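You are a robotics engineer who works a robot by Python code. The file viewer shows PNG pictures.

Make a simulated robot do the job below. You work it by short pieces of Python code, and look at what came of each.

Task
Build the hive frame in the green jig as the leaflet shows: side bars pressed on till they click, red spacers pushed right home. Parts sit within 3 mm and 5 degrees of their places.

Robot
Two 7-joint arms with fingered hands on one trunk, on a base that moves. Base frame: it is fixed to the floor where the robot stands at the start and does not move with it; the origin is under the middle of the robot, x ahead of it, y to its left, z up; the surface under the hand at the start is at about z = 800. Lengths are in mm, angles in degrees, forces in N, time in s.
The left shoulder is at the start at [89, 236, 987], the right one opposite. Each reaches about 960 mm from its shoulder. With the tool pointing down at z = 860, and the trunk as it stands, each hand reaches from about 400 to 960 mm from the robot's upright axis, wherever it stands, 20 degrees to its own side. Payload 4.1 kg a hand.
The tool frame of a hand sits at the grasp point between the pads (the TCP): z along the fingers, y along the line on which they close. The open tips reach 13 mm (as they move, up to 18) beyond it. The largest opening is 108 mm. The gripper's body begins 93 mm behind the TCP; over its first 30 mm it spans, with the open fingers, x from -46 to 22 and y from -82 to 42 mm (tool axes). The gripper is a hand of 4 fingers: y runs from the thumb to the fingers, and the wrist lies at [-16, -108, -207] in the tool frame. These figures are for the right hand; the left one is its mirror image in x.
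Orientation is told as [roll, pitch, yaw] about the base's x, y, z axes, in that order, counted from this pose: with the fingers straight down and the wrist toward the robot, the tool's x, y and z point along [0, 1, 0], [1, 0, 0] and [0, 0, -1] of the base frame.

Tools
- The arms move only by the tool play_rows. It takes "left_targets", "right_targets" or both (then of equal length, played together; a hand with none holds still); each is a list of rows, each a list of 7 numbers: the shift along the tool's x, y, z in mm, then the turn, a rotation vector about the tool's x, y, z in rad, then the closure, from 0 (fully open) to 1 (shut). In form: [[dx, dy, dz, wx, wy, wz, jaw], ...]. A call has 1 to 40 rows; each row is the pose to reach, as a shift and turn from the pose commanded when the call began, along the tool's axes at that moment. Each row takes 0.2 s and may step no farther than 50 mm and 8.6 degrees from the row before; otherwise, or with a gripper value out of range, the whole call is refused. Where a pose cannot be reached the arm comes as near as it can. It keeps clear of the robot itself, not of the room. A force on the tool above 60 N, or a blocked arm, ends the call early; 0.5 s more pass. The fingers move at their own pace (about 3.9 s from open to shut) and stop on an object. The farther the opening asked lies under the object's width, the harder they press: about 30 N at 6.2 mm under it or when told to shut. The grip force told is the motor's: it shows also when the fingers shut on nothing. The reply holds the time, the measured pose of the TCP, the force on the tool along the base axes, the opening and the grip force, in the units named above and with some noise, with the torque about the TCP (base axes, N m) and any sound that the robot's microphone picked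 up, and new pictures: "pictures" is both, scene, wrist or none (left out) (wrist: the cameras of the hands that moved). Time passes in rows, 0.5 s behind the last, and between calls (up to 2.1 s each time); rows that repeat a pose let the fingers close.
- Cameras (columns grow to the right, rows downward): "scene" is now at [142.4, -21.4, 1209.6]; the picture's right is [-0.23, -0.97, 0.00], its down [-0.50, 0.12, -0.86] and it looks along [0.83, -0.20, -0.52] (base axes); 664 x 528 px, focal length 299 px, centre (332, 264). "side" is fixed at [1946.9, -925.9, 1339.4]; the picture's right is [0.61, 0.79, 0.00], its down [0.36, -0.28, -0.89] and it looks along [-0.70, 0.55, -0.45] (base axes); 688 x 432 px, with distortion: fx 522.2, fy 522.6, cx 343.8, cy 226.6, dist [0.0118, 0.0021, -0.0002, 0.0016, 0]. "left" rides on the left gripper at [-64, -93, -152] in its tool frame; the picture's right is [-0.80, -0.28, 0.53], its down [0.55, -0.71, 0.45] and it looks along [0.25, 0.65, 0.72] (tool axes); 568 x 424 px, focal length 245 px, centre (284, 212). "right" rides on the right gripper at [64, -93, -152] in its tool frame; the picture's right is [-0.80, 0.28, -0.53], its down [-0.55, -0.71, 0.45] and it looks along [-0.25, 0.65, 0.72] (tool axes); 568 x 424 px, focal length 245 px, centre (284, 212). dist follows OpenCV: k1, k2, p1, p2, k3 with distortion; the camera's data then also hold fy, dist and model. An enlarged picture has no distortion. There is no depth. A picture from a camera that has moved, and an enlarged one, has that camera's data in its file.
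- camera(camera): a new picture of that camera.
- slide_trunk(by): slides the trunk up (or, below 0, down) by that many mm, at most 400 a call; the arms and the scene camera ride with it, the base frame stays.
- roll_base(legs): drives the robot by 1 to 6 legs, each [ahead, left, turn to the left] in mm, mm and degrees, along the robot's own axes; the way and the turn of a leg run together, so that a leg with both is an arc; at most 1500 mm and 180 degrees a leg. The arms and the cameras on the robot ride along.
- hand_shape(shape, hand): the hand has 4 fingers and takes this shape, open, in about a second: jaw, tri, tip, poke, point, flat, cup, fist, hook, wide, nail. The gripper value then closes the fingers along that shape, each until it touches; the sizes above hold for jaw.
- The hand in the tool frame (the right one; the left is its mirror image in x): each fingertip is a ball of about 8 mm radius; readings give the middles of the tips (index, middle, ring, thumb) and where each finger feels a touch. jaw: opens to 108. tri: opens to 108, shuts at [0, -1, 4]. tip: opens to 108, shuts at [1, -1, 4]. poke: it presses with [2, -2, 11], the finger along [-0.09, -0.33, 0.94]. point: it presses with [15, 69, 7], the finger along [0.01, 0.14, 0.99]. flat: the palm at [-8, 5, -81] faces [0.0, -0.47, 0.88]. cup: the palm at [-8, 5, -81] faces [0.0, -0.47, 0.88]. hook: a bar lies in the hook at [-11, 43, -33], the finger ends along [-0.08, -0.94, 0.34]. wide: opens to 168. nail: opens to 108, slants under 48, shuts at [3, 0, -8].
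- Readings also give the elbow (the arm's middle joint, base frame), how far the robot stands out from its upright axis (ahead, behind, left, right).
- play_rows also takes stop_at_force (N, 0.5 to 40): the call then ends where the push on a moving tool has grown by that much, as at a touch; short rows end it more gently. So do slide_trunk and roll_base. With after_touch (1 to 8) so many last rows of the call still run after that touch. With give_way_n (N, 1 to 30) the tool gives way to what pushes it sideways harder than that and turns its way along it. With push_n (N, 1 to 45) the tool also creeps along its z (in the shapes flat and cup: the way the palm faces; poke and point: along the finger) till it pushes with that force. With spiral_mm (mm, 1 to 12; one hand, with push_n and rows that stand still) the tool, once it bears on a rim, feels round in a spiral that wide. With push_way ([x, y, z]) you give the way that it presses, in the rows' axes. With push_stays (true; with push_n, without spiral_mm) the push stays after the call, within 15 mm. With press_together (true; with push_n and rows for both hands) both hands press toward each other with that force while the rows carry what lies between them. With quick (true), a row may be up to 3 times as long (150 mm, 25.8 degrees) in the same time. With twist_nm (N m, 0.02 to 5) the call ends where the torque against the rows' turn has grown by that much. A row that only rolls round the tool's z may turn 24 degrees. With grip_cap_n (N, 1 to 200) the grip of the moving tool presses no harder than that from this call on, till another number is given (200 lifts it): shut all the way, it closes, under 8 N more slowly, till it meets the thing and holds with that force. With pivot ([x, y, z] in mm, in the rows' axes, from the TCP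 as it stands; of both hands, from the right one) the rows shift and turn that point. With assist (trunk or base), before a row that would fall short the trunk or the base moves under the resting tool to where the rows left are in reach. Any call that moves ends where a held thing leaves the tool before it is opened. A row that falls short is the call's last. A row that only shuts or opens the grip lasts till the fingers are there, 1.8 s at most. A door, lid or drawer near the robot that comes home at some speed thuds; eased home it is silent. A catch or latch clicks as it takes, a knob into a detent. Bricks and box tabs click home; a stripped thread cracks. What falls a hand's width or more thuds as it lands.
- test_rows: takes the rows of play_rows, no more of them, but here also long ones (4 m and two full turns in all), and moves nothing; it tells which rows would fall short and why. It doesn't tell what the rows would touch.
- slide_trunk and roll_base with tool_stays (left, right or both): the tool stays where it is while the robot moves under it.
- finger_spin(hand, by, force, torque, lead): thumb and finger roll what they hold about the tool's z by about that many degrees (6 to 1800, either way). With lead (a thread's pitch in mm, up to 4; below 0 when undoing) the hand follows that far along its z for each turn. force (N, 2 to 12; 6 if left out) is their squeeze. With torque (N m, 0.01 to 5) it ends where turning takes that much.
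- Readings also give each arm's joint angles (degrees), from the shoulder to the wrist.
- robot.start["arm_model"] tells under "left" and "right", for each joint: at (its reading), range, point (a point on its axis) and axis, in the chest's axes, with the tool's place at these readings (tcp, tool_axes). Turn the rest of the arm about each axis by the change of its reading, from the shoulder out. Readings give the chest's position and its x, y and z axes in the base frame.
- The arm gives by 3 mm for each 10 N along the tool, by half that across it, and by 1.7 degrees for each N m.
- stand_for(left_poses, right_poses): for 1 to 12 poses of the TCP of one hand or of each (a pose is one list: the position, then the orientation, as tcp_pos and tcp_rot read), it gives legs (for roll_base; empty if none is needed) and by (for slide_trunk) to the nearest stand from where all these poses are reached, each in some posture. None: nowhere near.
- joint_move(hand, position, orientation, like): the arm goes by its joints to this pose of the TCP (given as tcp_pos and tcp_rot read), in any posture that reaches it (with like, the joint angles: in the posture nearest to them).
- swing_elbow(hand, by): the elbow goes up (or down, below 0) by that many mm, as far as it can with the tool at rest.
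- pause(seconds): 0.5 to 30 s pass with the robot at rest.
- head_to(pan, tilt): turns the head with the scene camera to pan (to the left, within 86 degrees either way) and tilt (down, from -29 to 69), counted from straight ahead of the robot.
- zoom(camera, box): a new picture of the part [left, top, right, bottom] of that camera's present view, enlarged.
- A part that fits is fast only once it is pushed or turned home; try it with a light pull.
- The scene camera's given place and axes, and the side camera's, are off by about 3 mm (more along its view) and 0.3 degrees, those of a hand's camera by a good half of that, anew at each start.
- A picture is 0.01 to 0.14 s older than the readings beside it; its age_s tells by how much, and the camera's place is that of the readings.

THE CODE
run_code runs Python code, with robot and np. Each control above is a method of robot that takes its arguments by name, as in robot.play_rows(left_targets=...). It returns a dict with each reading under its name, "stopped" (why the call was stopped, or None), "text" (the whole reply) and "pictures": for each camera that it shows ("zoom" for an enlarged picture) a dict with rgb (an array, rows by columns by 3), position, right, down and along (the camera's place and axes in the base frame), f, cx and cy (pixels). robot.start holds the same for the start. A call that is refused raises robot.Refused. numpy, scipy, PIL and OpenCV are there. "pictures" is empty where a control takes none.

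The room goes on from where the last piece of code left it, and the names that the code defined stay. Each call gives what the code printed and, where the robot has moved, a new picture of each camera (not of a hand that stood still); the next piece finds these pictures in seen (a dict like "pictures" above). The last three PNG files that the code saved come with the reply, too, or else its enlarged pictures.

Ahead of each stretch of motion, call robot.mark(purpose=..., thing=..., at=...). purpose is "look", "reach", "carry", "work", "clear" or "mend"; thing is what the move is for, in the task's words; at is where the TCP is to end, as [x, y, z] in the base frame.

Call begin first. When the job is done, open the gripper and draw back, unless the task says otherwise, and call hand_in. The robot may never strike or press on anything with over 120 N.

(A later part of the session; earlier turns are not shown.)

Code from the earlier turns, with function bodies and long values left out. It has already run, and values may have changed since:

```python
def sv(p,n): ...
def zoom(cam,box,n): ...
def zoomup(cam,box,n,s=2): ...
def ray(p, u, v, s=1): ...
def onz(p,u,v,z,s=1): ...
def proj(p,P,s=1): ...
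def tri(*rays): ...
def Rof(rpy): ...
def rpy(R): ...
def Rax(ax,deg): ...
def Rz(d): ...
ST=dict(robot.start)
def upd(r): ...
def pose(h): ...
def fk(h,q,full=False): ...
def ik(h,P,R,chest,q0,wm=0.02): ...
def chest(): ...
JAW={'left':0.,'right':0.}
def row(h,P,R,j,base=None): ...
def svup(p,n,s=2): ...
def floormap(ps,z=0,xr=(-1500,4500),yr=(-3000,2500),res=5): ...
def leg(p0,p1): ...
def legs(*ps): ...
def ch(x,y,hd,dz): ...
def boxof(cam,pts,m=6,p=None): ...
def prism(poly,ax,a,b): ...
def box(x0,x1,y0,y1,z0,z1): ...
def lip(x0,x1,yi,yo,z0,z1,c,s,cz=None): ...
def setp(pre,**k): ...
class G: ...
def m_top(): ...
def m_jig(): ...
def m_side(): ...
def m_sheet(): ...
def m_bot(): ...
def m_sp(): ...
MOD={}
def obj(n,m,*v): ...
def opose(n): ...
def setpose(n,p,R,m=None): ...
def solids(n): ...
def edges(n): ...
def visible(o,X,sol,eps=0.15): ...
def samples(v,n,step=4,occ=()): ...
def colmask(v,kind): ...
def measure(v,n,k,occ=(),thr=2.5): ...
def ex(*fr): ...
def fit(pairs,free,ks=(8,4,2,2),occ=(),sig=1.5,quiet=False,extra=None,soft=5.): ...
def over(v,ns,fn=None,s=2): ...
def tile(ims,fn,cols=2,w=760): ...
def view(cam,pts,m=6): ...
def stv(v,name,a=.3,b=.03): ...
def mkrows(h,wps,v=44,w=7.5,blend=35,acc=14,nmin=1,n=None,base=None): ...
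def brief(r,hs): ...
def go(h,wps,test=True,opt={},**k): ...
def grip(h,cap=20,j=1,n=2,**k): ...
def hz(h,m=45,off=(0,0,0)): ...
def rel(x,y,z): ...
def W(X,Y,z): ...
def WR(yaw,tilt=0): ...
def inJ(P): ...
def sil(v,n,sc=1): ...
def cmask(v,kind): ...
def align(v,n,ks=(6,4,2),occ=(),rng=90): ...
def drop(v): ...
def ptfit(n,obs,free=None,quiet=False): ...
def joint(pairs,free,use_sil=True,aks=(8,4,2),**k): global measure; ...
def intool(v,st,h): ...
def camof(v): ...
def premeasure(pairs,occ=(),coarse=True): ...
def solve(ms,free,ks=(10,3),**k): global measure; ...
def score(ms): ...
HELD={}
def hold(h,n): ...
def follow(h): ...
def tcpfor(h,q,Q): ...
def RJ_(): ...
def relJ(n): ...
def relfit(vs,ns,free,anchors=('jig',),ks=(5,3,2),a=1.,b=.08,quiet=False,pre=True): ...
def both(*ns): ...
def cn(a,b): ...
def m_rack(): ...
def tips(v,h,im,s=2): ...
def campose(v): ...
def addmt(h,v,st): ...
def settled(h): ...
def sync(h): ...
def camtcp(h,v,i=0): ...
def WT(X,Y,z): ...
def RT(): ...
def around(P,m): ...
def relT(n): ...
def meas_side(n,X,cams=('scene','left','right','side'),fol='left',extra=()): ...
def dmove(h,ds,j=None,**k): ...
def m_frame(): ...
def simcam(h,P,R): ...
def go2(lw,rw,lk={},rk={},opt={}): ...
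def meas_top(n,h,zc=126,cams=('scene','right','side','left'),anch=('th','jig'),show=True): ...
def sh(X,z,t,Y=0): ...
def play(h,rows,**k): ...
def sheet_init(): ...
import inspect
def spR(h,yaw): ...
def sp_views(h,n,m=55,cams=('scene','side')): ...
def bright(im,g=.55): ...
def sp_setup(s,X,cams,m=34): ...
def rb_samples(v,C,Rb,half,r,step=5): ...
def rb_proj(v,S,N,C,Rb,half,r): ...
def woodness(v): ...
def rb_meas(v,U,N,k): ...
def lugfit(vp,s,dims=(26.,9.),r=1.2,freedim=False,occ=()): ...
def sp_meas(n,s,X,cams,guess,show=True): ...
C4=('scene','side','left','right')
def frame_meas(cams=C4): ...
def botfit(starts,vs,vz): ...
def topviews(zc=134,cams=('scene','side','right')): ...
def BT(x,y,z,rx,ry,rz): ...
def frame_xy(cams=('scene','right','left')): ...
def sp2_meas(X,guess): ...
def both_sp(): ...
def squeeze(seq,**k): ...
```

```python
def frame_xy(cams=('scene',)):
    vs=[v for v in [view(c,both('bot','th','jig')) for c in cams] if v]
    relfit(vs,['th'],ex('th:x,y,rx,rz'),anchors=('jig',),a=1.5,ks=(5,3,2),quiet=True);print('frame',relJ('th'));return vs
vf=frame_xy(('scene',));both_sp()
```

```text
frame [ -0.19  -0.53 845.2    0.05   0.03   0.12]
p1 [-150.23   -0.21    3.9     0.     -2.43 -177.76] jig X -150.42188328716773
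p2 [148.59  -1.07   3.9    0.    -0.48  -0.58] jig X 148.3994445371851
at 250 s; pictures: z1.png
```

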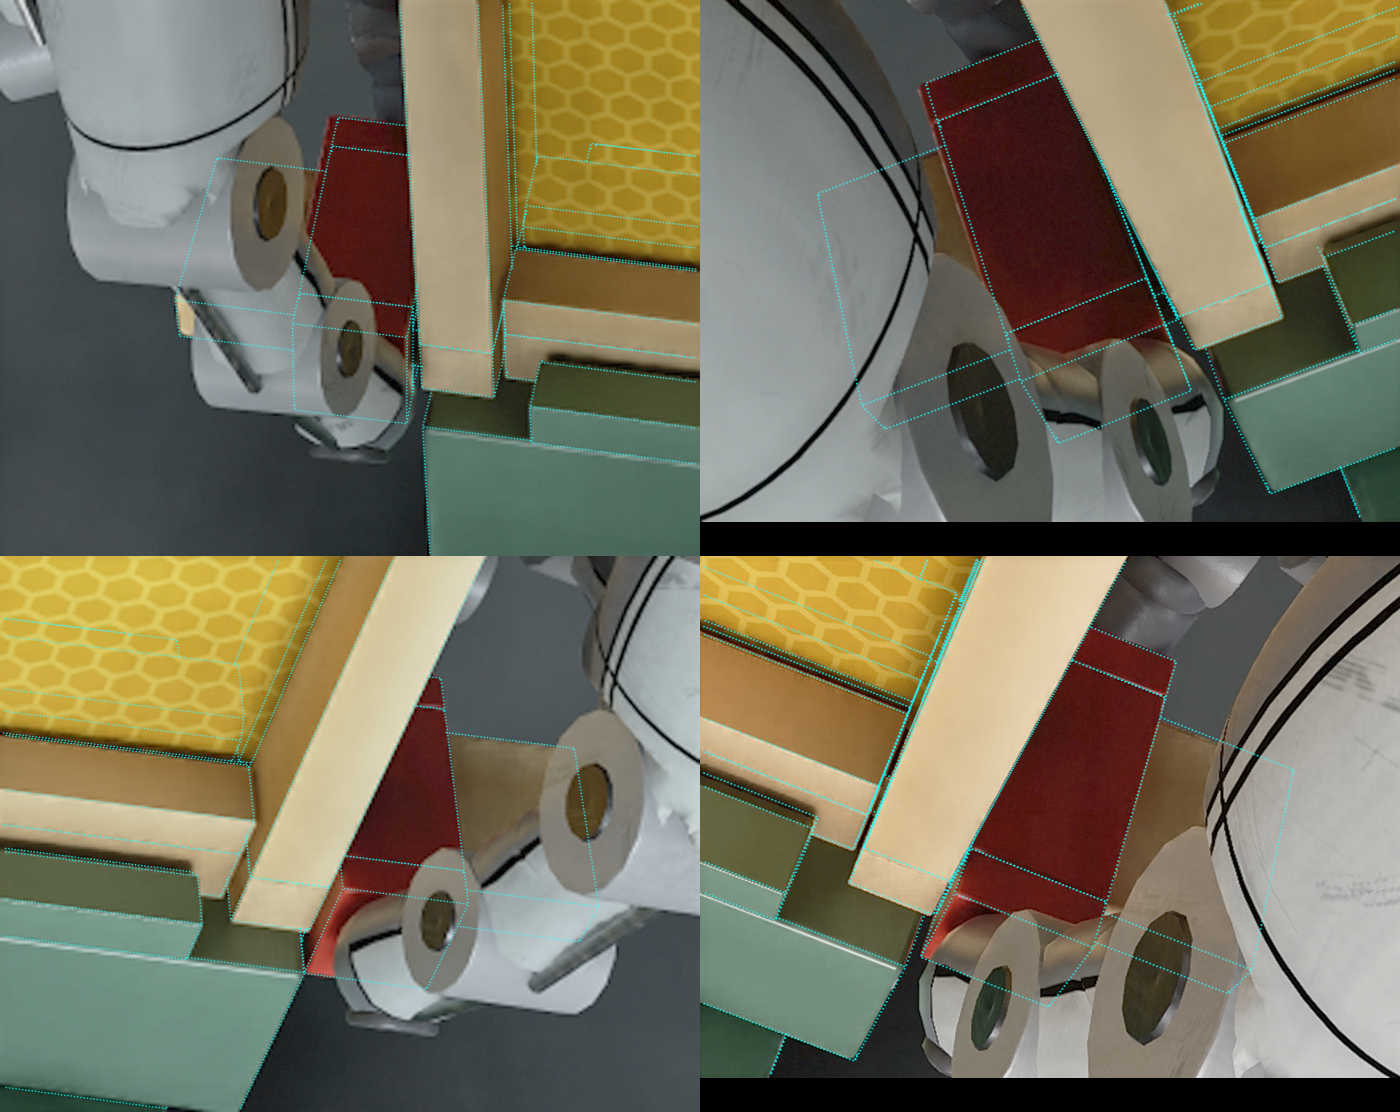

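```python
pl,Rl=pose('left');pr_,Rr=pose('right')
robot.mark(purpose='mend',thing='left red spacer',at=[float(x) for x in pl+RJ_()@np.array([-6,0,0])])
seq=[(-1.6,1,1.3),(-1.6,.56,1.3),(-5,.56,1.3),(-8,.56,1.3)]
L=[row('left',pl+RJ_()@np.array([a,0,0]),Rl,j) for a,j,b in seq];Rr_=[row('right',pr_+RJ_()@np.array([b,0,0]),Rr,1) for a,j,b in seq]
r=upd(robot.play_rows(left_targets=L,right_targets=Rr_));JAW['left']=.56;brief(r,['left','right'])
```

```text
t: 252.2 | left_tcp_pos: [908.0, -375.2, 853.3] | left_tcp_rot: [-17.9, 0.8, 87.4] | left_force: [0.3, 0.5, 0.5] | left_moment: [0.02, 0.0, 0.03] | left_grip_width: 47.6 | left_grip_force: 0.0 | left_fingertips: [[1.0, 30.8, 4.8], [8.9, -3.8, -50.6], [27.3, -7.1, -59.4], [2.9, -32.2, 2.7]] | right_tcp_pos: [1212.1, -404.2, 857.1] | right_tcp_rot: [16.7, -0.1, 83.6] | right_force: [0.1, -0.7, 0.0] | right_moment: [0.02, -0.02, -0.01] | right_grip_width: 31.9 | right_grip_force: 13.1 | right_fingertips: [[-0.6, 23.6, 4.4], [-9.7, -3.1, -62.6], [-26.7, -5.5, -70.2], [-1.2, -25.6, 3.1]] | right_touch: [[-0.2, 18.6, 3.7], -, -, [-1.7, -18.8, 2.8]] | stopped: None
at 252 s; pictures: scene, left, side
```

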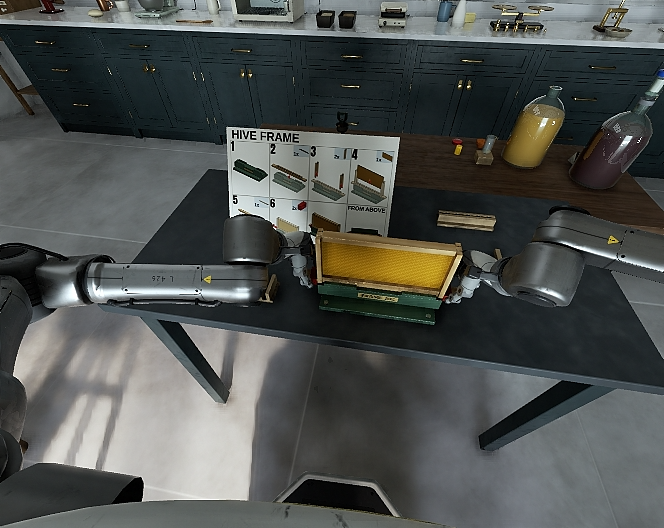

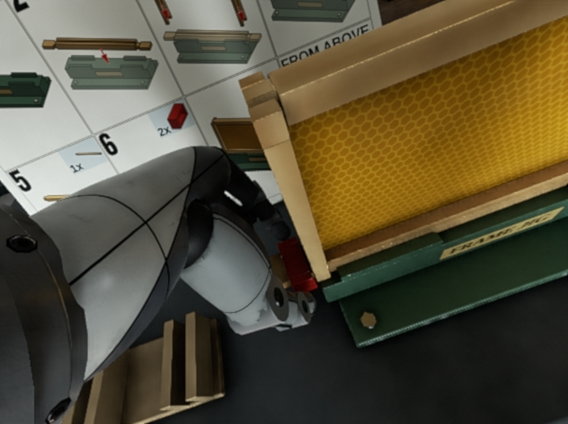

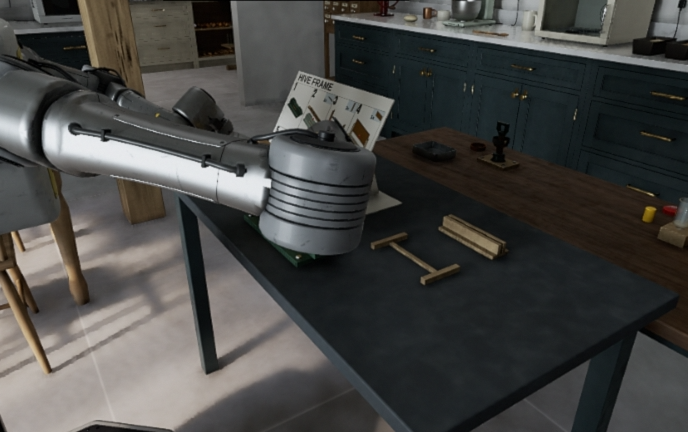

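```python
HELD['left']=None
vf=frame_xy(('scene',));both_sp()
p,R=pose('left');q,Q=opose('p1')
for t in ST['left_fingertips'][::3]: print(t,'in spacer frame',Q.T@(p+R@np.array(t)-q))
```

```text
frame [ -0.23  -0.51 845.2    0.14   0.03   0.11]
p1 [-150.61   -0.43    3.9     0.      0.68 -177.62] jig X -150.83762457247138
p2 [148.66  -1.04   3.9    0.    -0.42  -0.38] jig X 148.42899031971916
[1.0, 30.8, 4.8] in spacer frame [  3.7  -33.05  -1.06]
[2.9, -32.2, 2.7] in spacer frame [ 6.29 29.92  1.26]
at 252 s; pictures: z1.png
```

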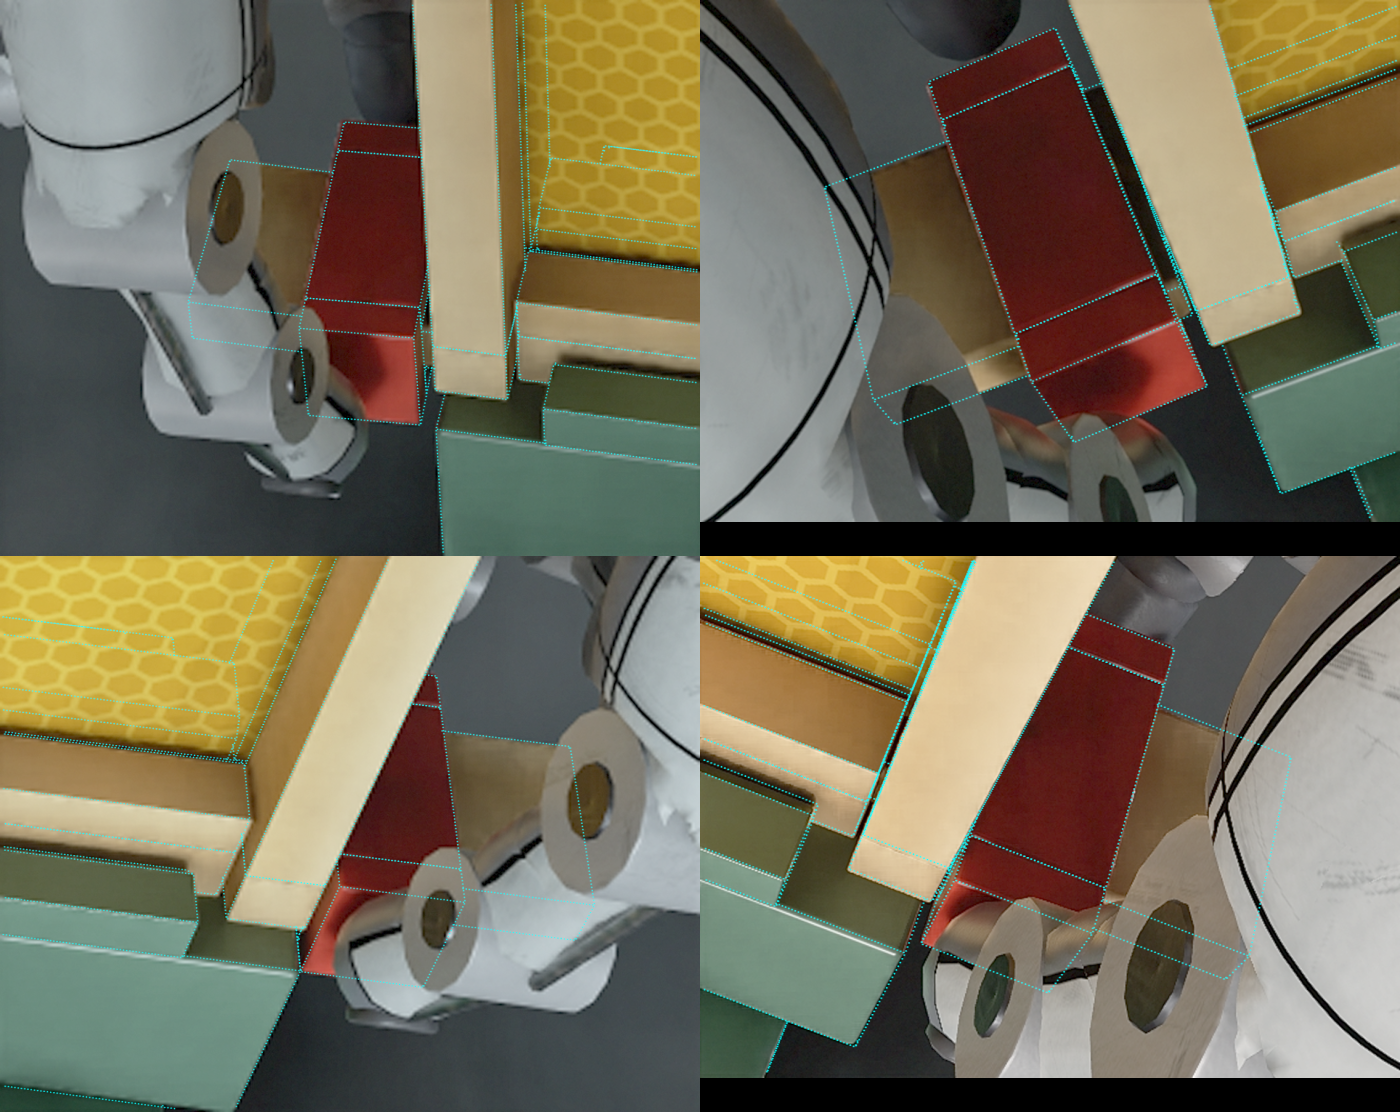

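```python
pl,Rl=pose('left')
r=play('left',[row('left',pl+RJ_()@np.array([2,0,.5]),Rl,j) for j in(.6,1,1)],grip_cap_n=11)
```

```text
t: 254.1 | left_tcp_pos: [911.3, -376.2, 855.5] | left_tcp_rot: [-17.9, 0.8, 87.4] | left_force: [-0.5, 0.2, -0.5] | left_mean force: [-0.06, 0.0, 0.16] | left_moment: [0.04, 0.01, 0.02] | left_grip_width: 32.5 | left_grip_force: 11.6 | left_fingertips: [[-1.6, 23.6, 3.4], [10.0, -4.0, -58.9], [27.2, -7.1, -67.2], [2.2, -26.4, 2.9]] | left_touch: [[-0.4, 18.2, 3.4], -, -, [1.7, -20.2, 2.9]] | stopped: None
   tcp in jig [-151.85    0.19  855.5 ]
   reading minus asked (jig axes) [ 1.37 -0.71  1.7 ]
at 254 s; pictures: scene, left, side
```

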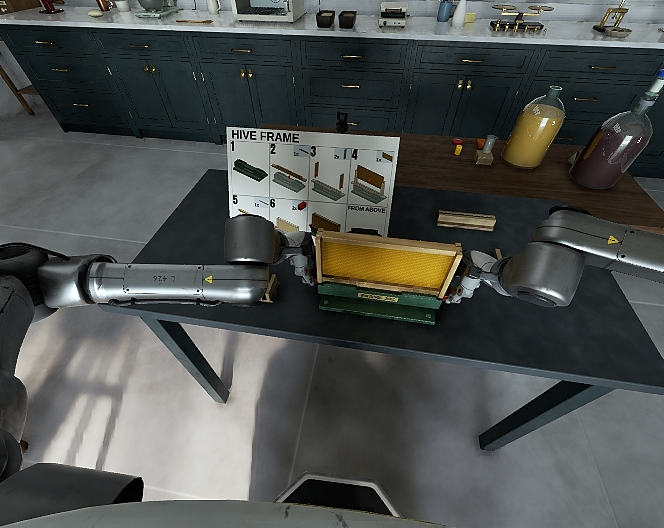

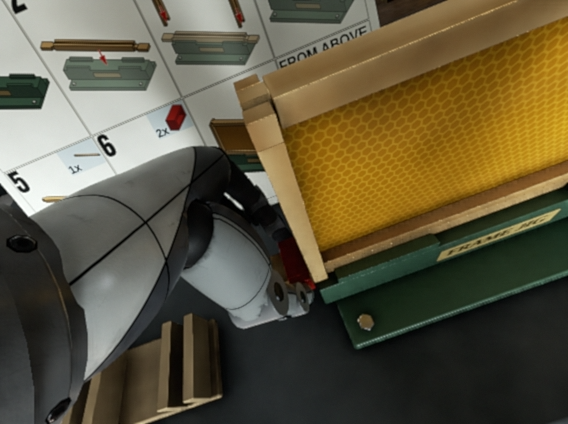

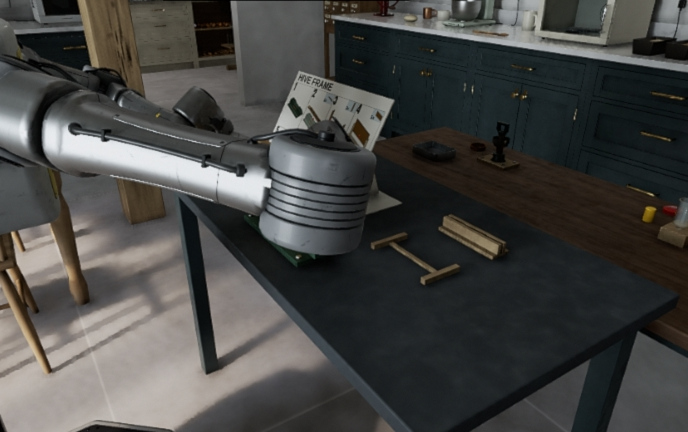

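```python
vf=frame_xy(('scene',));both_sp()
```

```text
frame [ -0.26  -0.25 845.2    0.13   0.03  -0.01]
p1 [-149.23   -0.22    3.9     0.     -1.1  -179.68] jig X -149.49415296569362
p2 [148.62  -0.93   3.9    0.    -0.02  -0.14] jig X 148.36084339166905
at 254 s; pictures: z1.png
```

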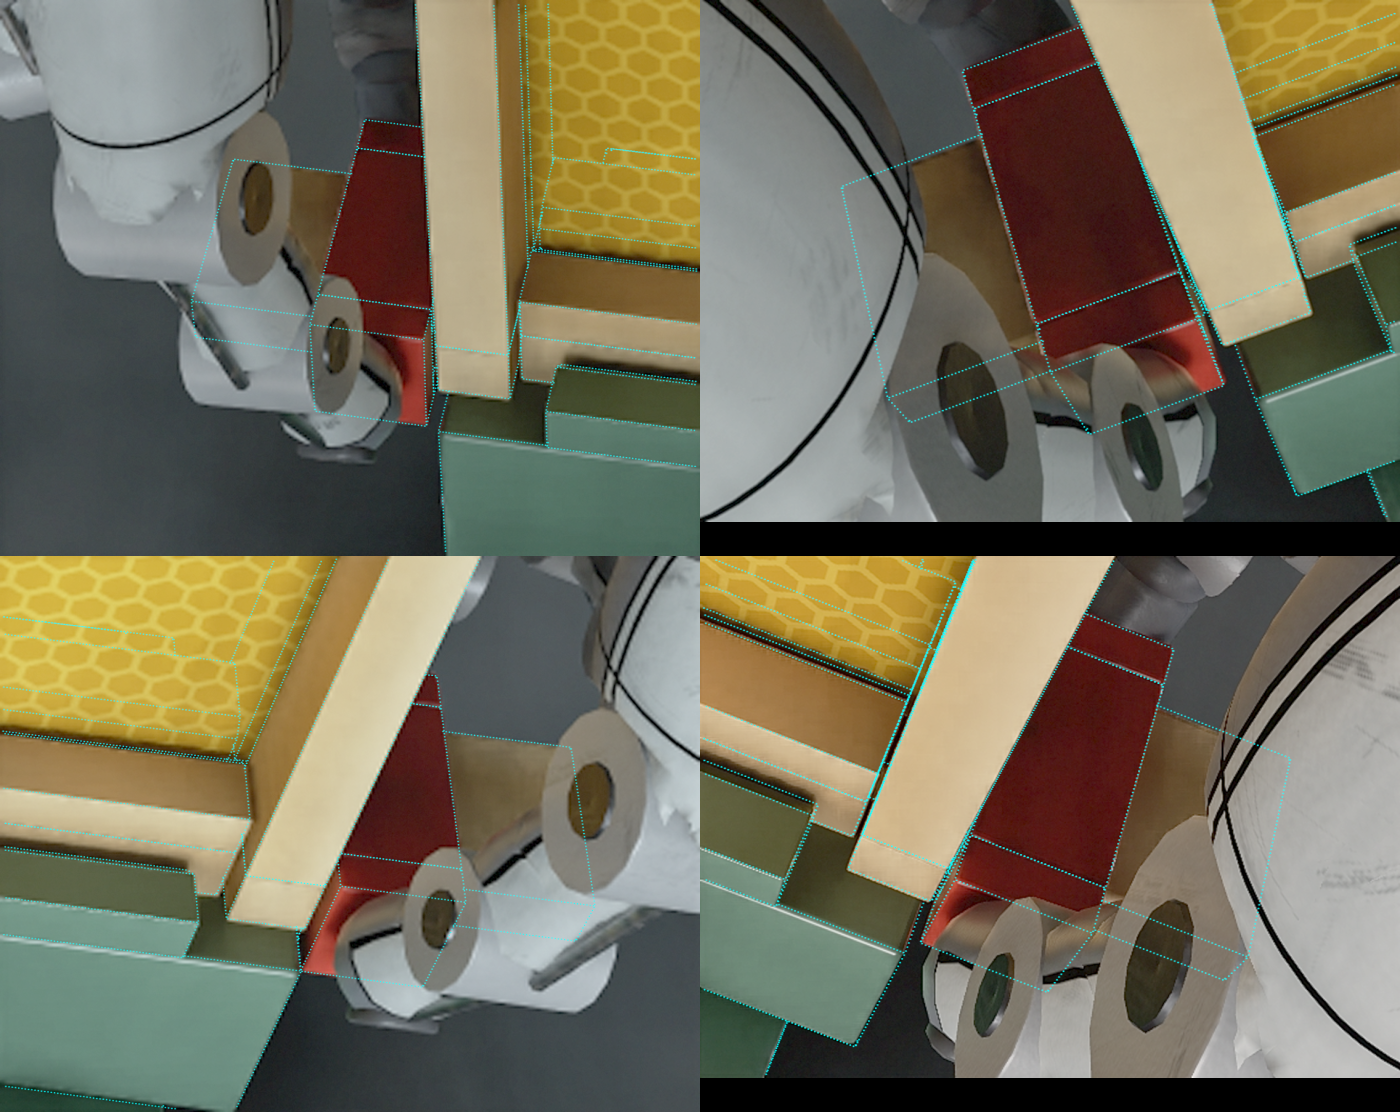

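```python
robot.mark(purpose='work',thing='red spacers',at=[float(x) for x in pose('left')[0]+RJ_()@np.array([1,0,0])])
r=squeeze([(1.2,-.2),(2.4,-1),(3.2,-1.6),(3.2,-1.6),(3.2,-1.6)])
```

```text
t: 255.6 | left_tcp_pos: [911.5, -376.6, 855.2] | left_tcp_rot: [-17.9, 0.8, 87.4] | left_force: [-2.9, 0.2, -0.3] | left_mean force: [-2.73, 0.26, 0.05] | left_moment: [0.02, 0.03, -0.03] | left_grip_width: 33.5 | left_grip_force: 10.5 | left_fingertips: [[-0.4, 24.1, 4.0], [8.7, -2.1, -64.4], [26.7, -4.6, -71.8], [2.2, -26.4, 2.9]] | left_touch: [[-0.2, 18.3, 4.3], -, -, [2.4, -19.9, 3.4]] | right_tcp_pos: [1211.9, -404.3, 856.9] | right_tcp_rot: [16.6, -0.1, 83.6] | right_force: [1.1, 0.1, 2.2] | right_mean force: [2.03, 0.01, 1.91] | right_moment: [-0.03, 0.02, -0.05] | right_grip_width: 31.9 | right_grip_force: 13.1 | right_fingertips: [[-0.6, 23.6, 4.4], [-9.7, -3.1, -62.6], [-26.7, -5.5, -70.2], [-1.2, -25.6, 3.1]] | right_touch: [[-0.2, 19.2, 3.6], -, -, [-0.6, -19.4, 3.5]] | stopped: None
heard None
at 256 s; pictures: scene, side
```

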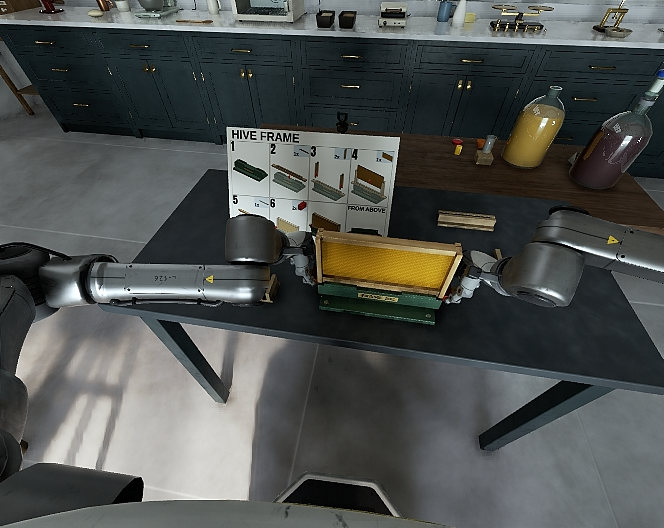

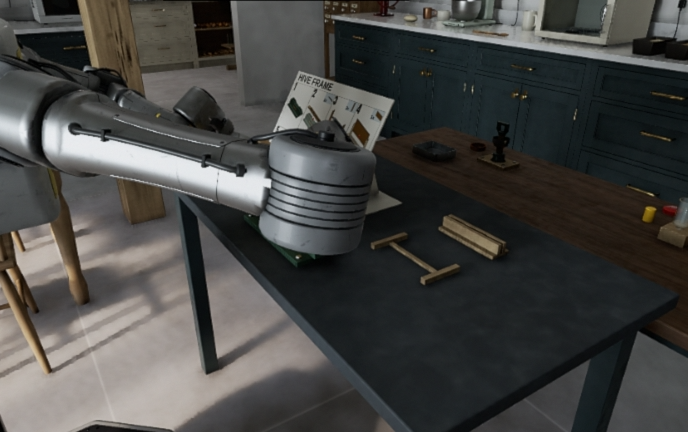

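```python
vf=frame_xy(('scene',));both_sp()
```

```text
frame [ -0.2   -0.19 845.2    0.13   0.03  -0.08]
p1 [-148.54    0.04    3.9     0.     -0.56 -179.78] jig X -148.74160286370264
p2 [148.58  -0.95   3.9    0.    -0.36  -0.36] jig X 148.38073691580487
at 256 s; pictures: z1.png
```

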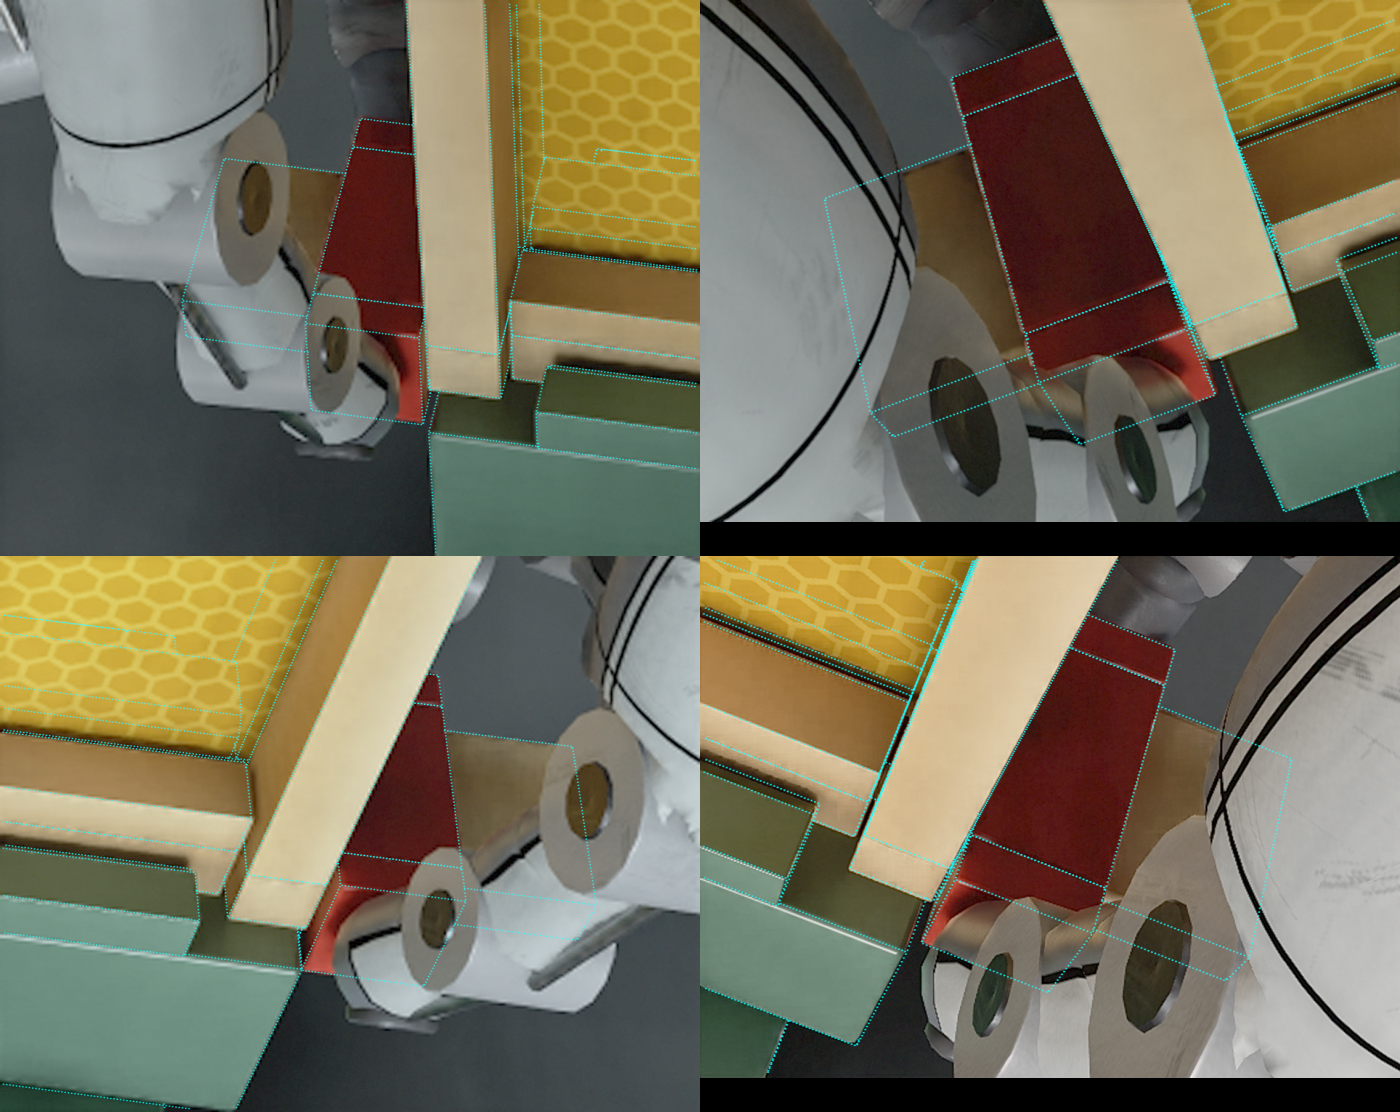

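```python
PLc=W(-265,-60,985);PRc=W(280,-60,1010)
robot.mark(purpose='clear',thing='red spacers',at=[float(x) for x in PRc])
r=upd(robot.play_rows(left_targets=[[0,0,0,0,0,0,.48]],right_targets=[[0,0,0,0,0,0,.48]]));JAW['left']=JAW['right']=.48;brief(r,['left','right'])
HELD['right']=None
```

```text
t: 257.3 | left_tcp_pos: [913.7, -377.2, 855.2] | left_tcp_rot: [-17.9, 0.8, 87.4] | left_force: [0.1, 0.9, 0.0] | left_mean force: [-0.81, -0.08, -0.17] | left_moment: [0.0, -0.04, 0.02] | left_grip_width: 57.3 | left_grip_force: 0.0 | left_fingertips: [[-0.2, 34.5, 3.9], [8.8, -4.3, -50.7], [27.7, -7.8, -60.0], [2.8, -36.1, 3.2]] | right_tcp_pos: [1212.1, -403.1, 856.4] | right_tcp_rot: [16.8, -0.1, 83.6] | right_force: [-0.4, 1.1, -0.8] | right_mean force: [0.57, -0.03, 0.35] | right_moment: [-0.01, 0.02, -0.01] | right_grip_width: 57.3 | right_grip_force: 0.1 | right_fingertips: [[0.2, 34.4, 3.3], [-9.0, -4.3, -51.2], [-27.3, -8.5, -59.9], [-3.5, -37.0, 2.8]] | stopped: None
at 257 s; pictures: scene, right, left, side
```

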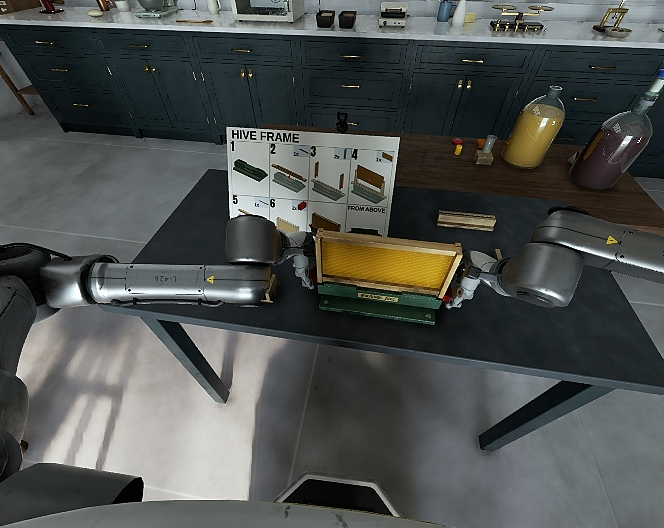

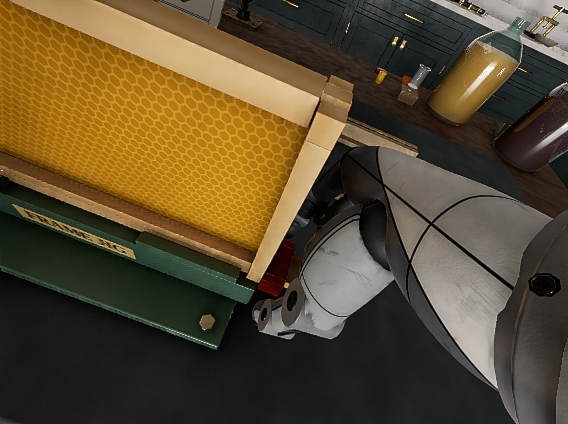

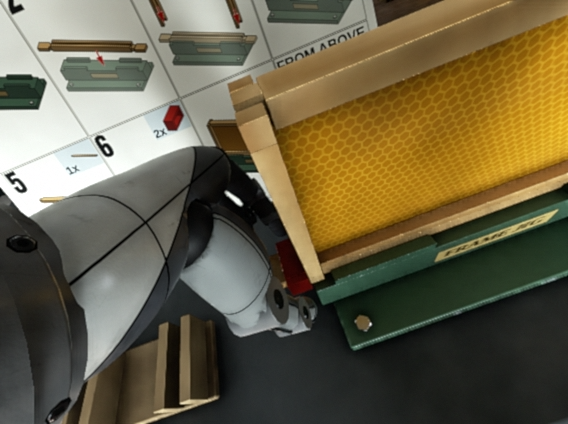

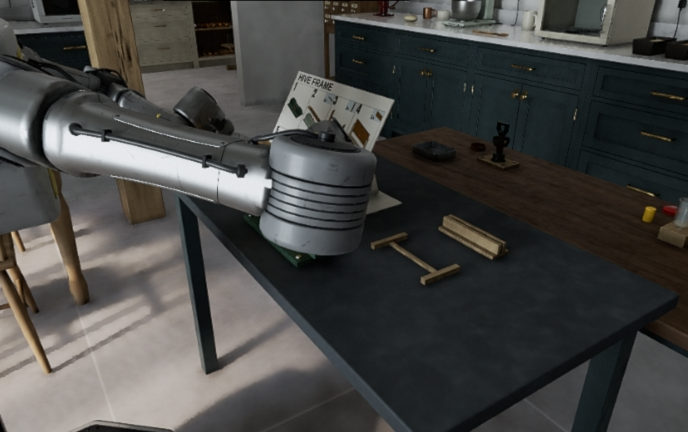

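```python
vf=frame_xy(('scene',));both_sp()
```

```text
frame [ -0.21  -0.12 845.2    0.1    0.03  -0.05]
p1 [-148.47   -0.21    3.9     0.     -0.62 -180.  ] jig X -148.68183720944575
p2 [148.54  -0.96   3.9   -0.    -0.16  -0.26] jig X 148.33280491399398
at 257 s; pictures: z1.png
```

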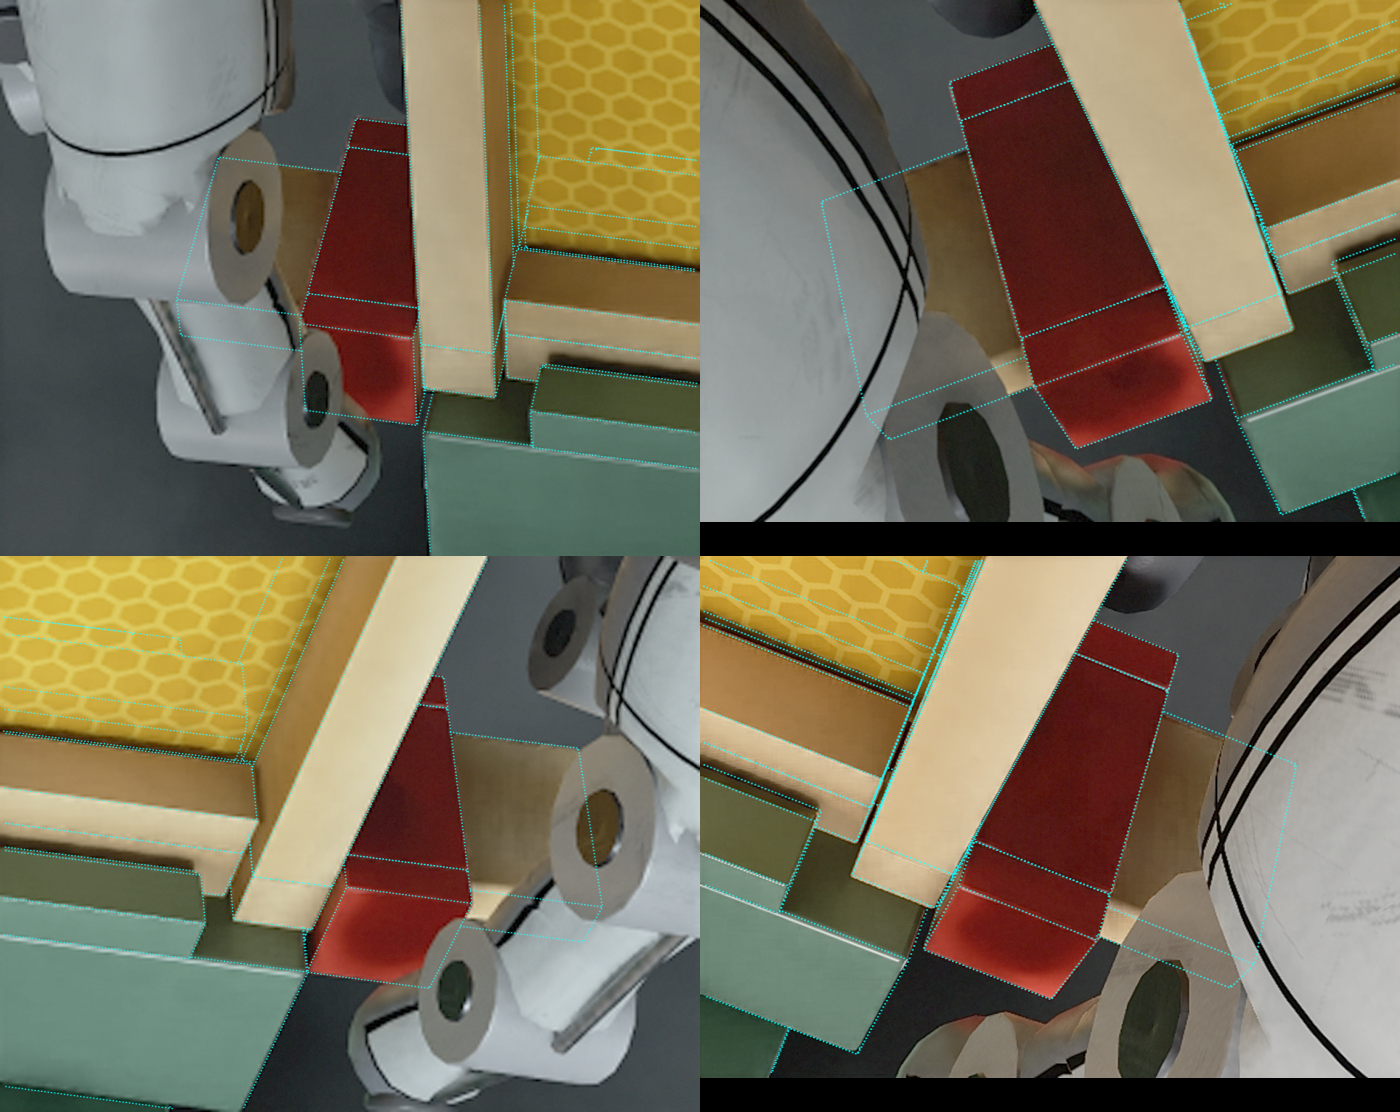

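```python
pl,Rl=pose('left');pr_,Rr=pose('right')
PLc=W(-285,-70,1020);PRc=W(290,-70,1060)
robot.mark(purpose='clear',thing='hive frame',at=[float(x) for x in PRc])
r=go2([(pl+RJ_()@np.array([-50,0,50]),Rl,.38),(PLc,Rl,.1)],[(pr_+RJ_()@np.array([50,0,50]),Rr,.38),(PRc,Rr,.1)],dict(acc=10),dict(acc=10))
```

```text
left hand would fall short: row 9, 10, 11 (row 9: joint 4, 6 at its end (1 is at the shoulder); short by 6.0 mm and 0.0 degrees; another posture of the arm reaches the last pose; with assist the robot looks for a place from which the rows are in reach)
left fingertips at the last pose, as now bent (base frame): [[776.0, -400.0, 1016.0], [749.0, -437.0, 1066.0], [729.0, -440.0, 1069.0], [770.0, -471.0, 1017.0]]
right fingertips at the last pose, as now bent (base frame): [[1347.0, -449.0, 1056.0], [1367.0, -491.0, 1106.0], [1386.0, -497.0, 1109.0], [1343.0, -521.0, 1055.0]]
Traceback (most recent call last):
  File "code171", line 4, in <module>
    r=go2([(pl+RJ_()@np.array([-50,0,50]),Rl,.38),(PLc,Rl,.1)],[(pr_+RJ_()@np.array([50,0,50]),Rr,.38),(PRc,Rr,.1)],dict(acc=10),dict(acc=10))
  File "code68", line 8, in go2
    if 'would fall short' in t: print(t);raise RuntimeError('short')
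                                         ^^^^^^^^^^^^^^^^^^^^^^^^^^^
RuntimeError: short
at 257 s; pictures: scene, side
```

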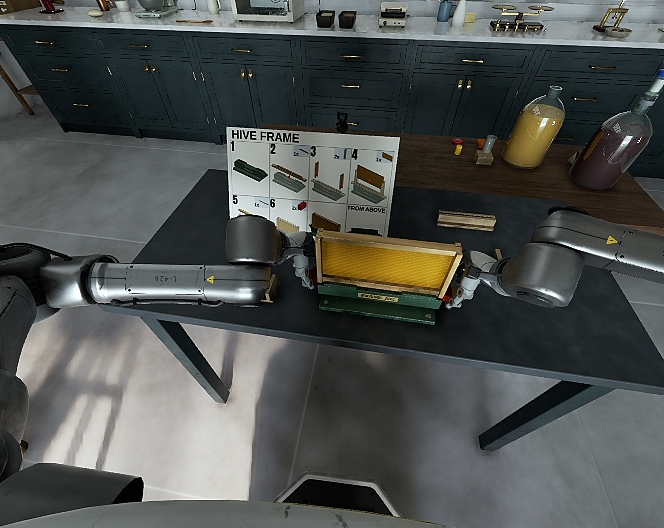

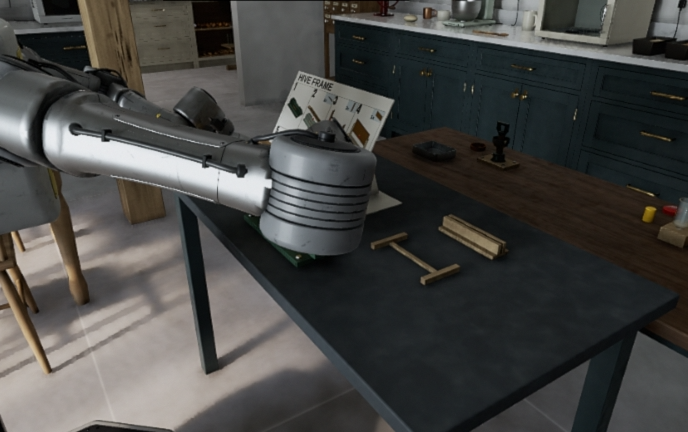

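```python
names=['th','bot','p1','p2']
setpose('bot',WT(0,0,124.9),RT())
vs=[v for v in [view(c,both('bot','th','jig','p1','p2'),m=8) for c in C4] if v]
relfit(vs,names,ex(*names),anchors=('jig',),a=1.5,ks=(5,3,2),quiet=True)
print('frame',relJ('th'))
for n in names[1:]: print(n,relT(n))
tile([bright(v['rgb'],.85) for v in vs],'z1.png',w=800)
vc=[view(c,around(WT(s*X,0,z),26),m=0) for X,z in((130,122),(148,8)) for s in(-1,1) for c in ('scene','side','left' if s<0 else 'right')]
tile([bright(v['rgb'],.8) for v in vc if v],'z2.png',w=500,cols=3)
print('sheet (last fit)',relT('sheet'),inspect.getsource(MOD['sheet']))
```

```text
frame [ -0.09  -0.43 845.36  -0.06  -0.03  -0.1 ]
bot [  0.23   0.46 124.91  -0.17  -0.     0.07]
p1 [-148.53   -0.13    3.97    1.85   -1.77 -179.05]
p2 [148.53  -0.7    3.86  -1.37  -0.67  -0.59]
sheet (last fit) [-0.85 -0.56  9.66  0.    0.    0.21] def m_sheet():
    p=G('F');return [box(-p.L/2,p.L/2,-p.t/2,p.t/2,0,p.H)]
at 257 s; pictures: z1.png, z2.png
```

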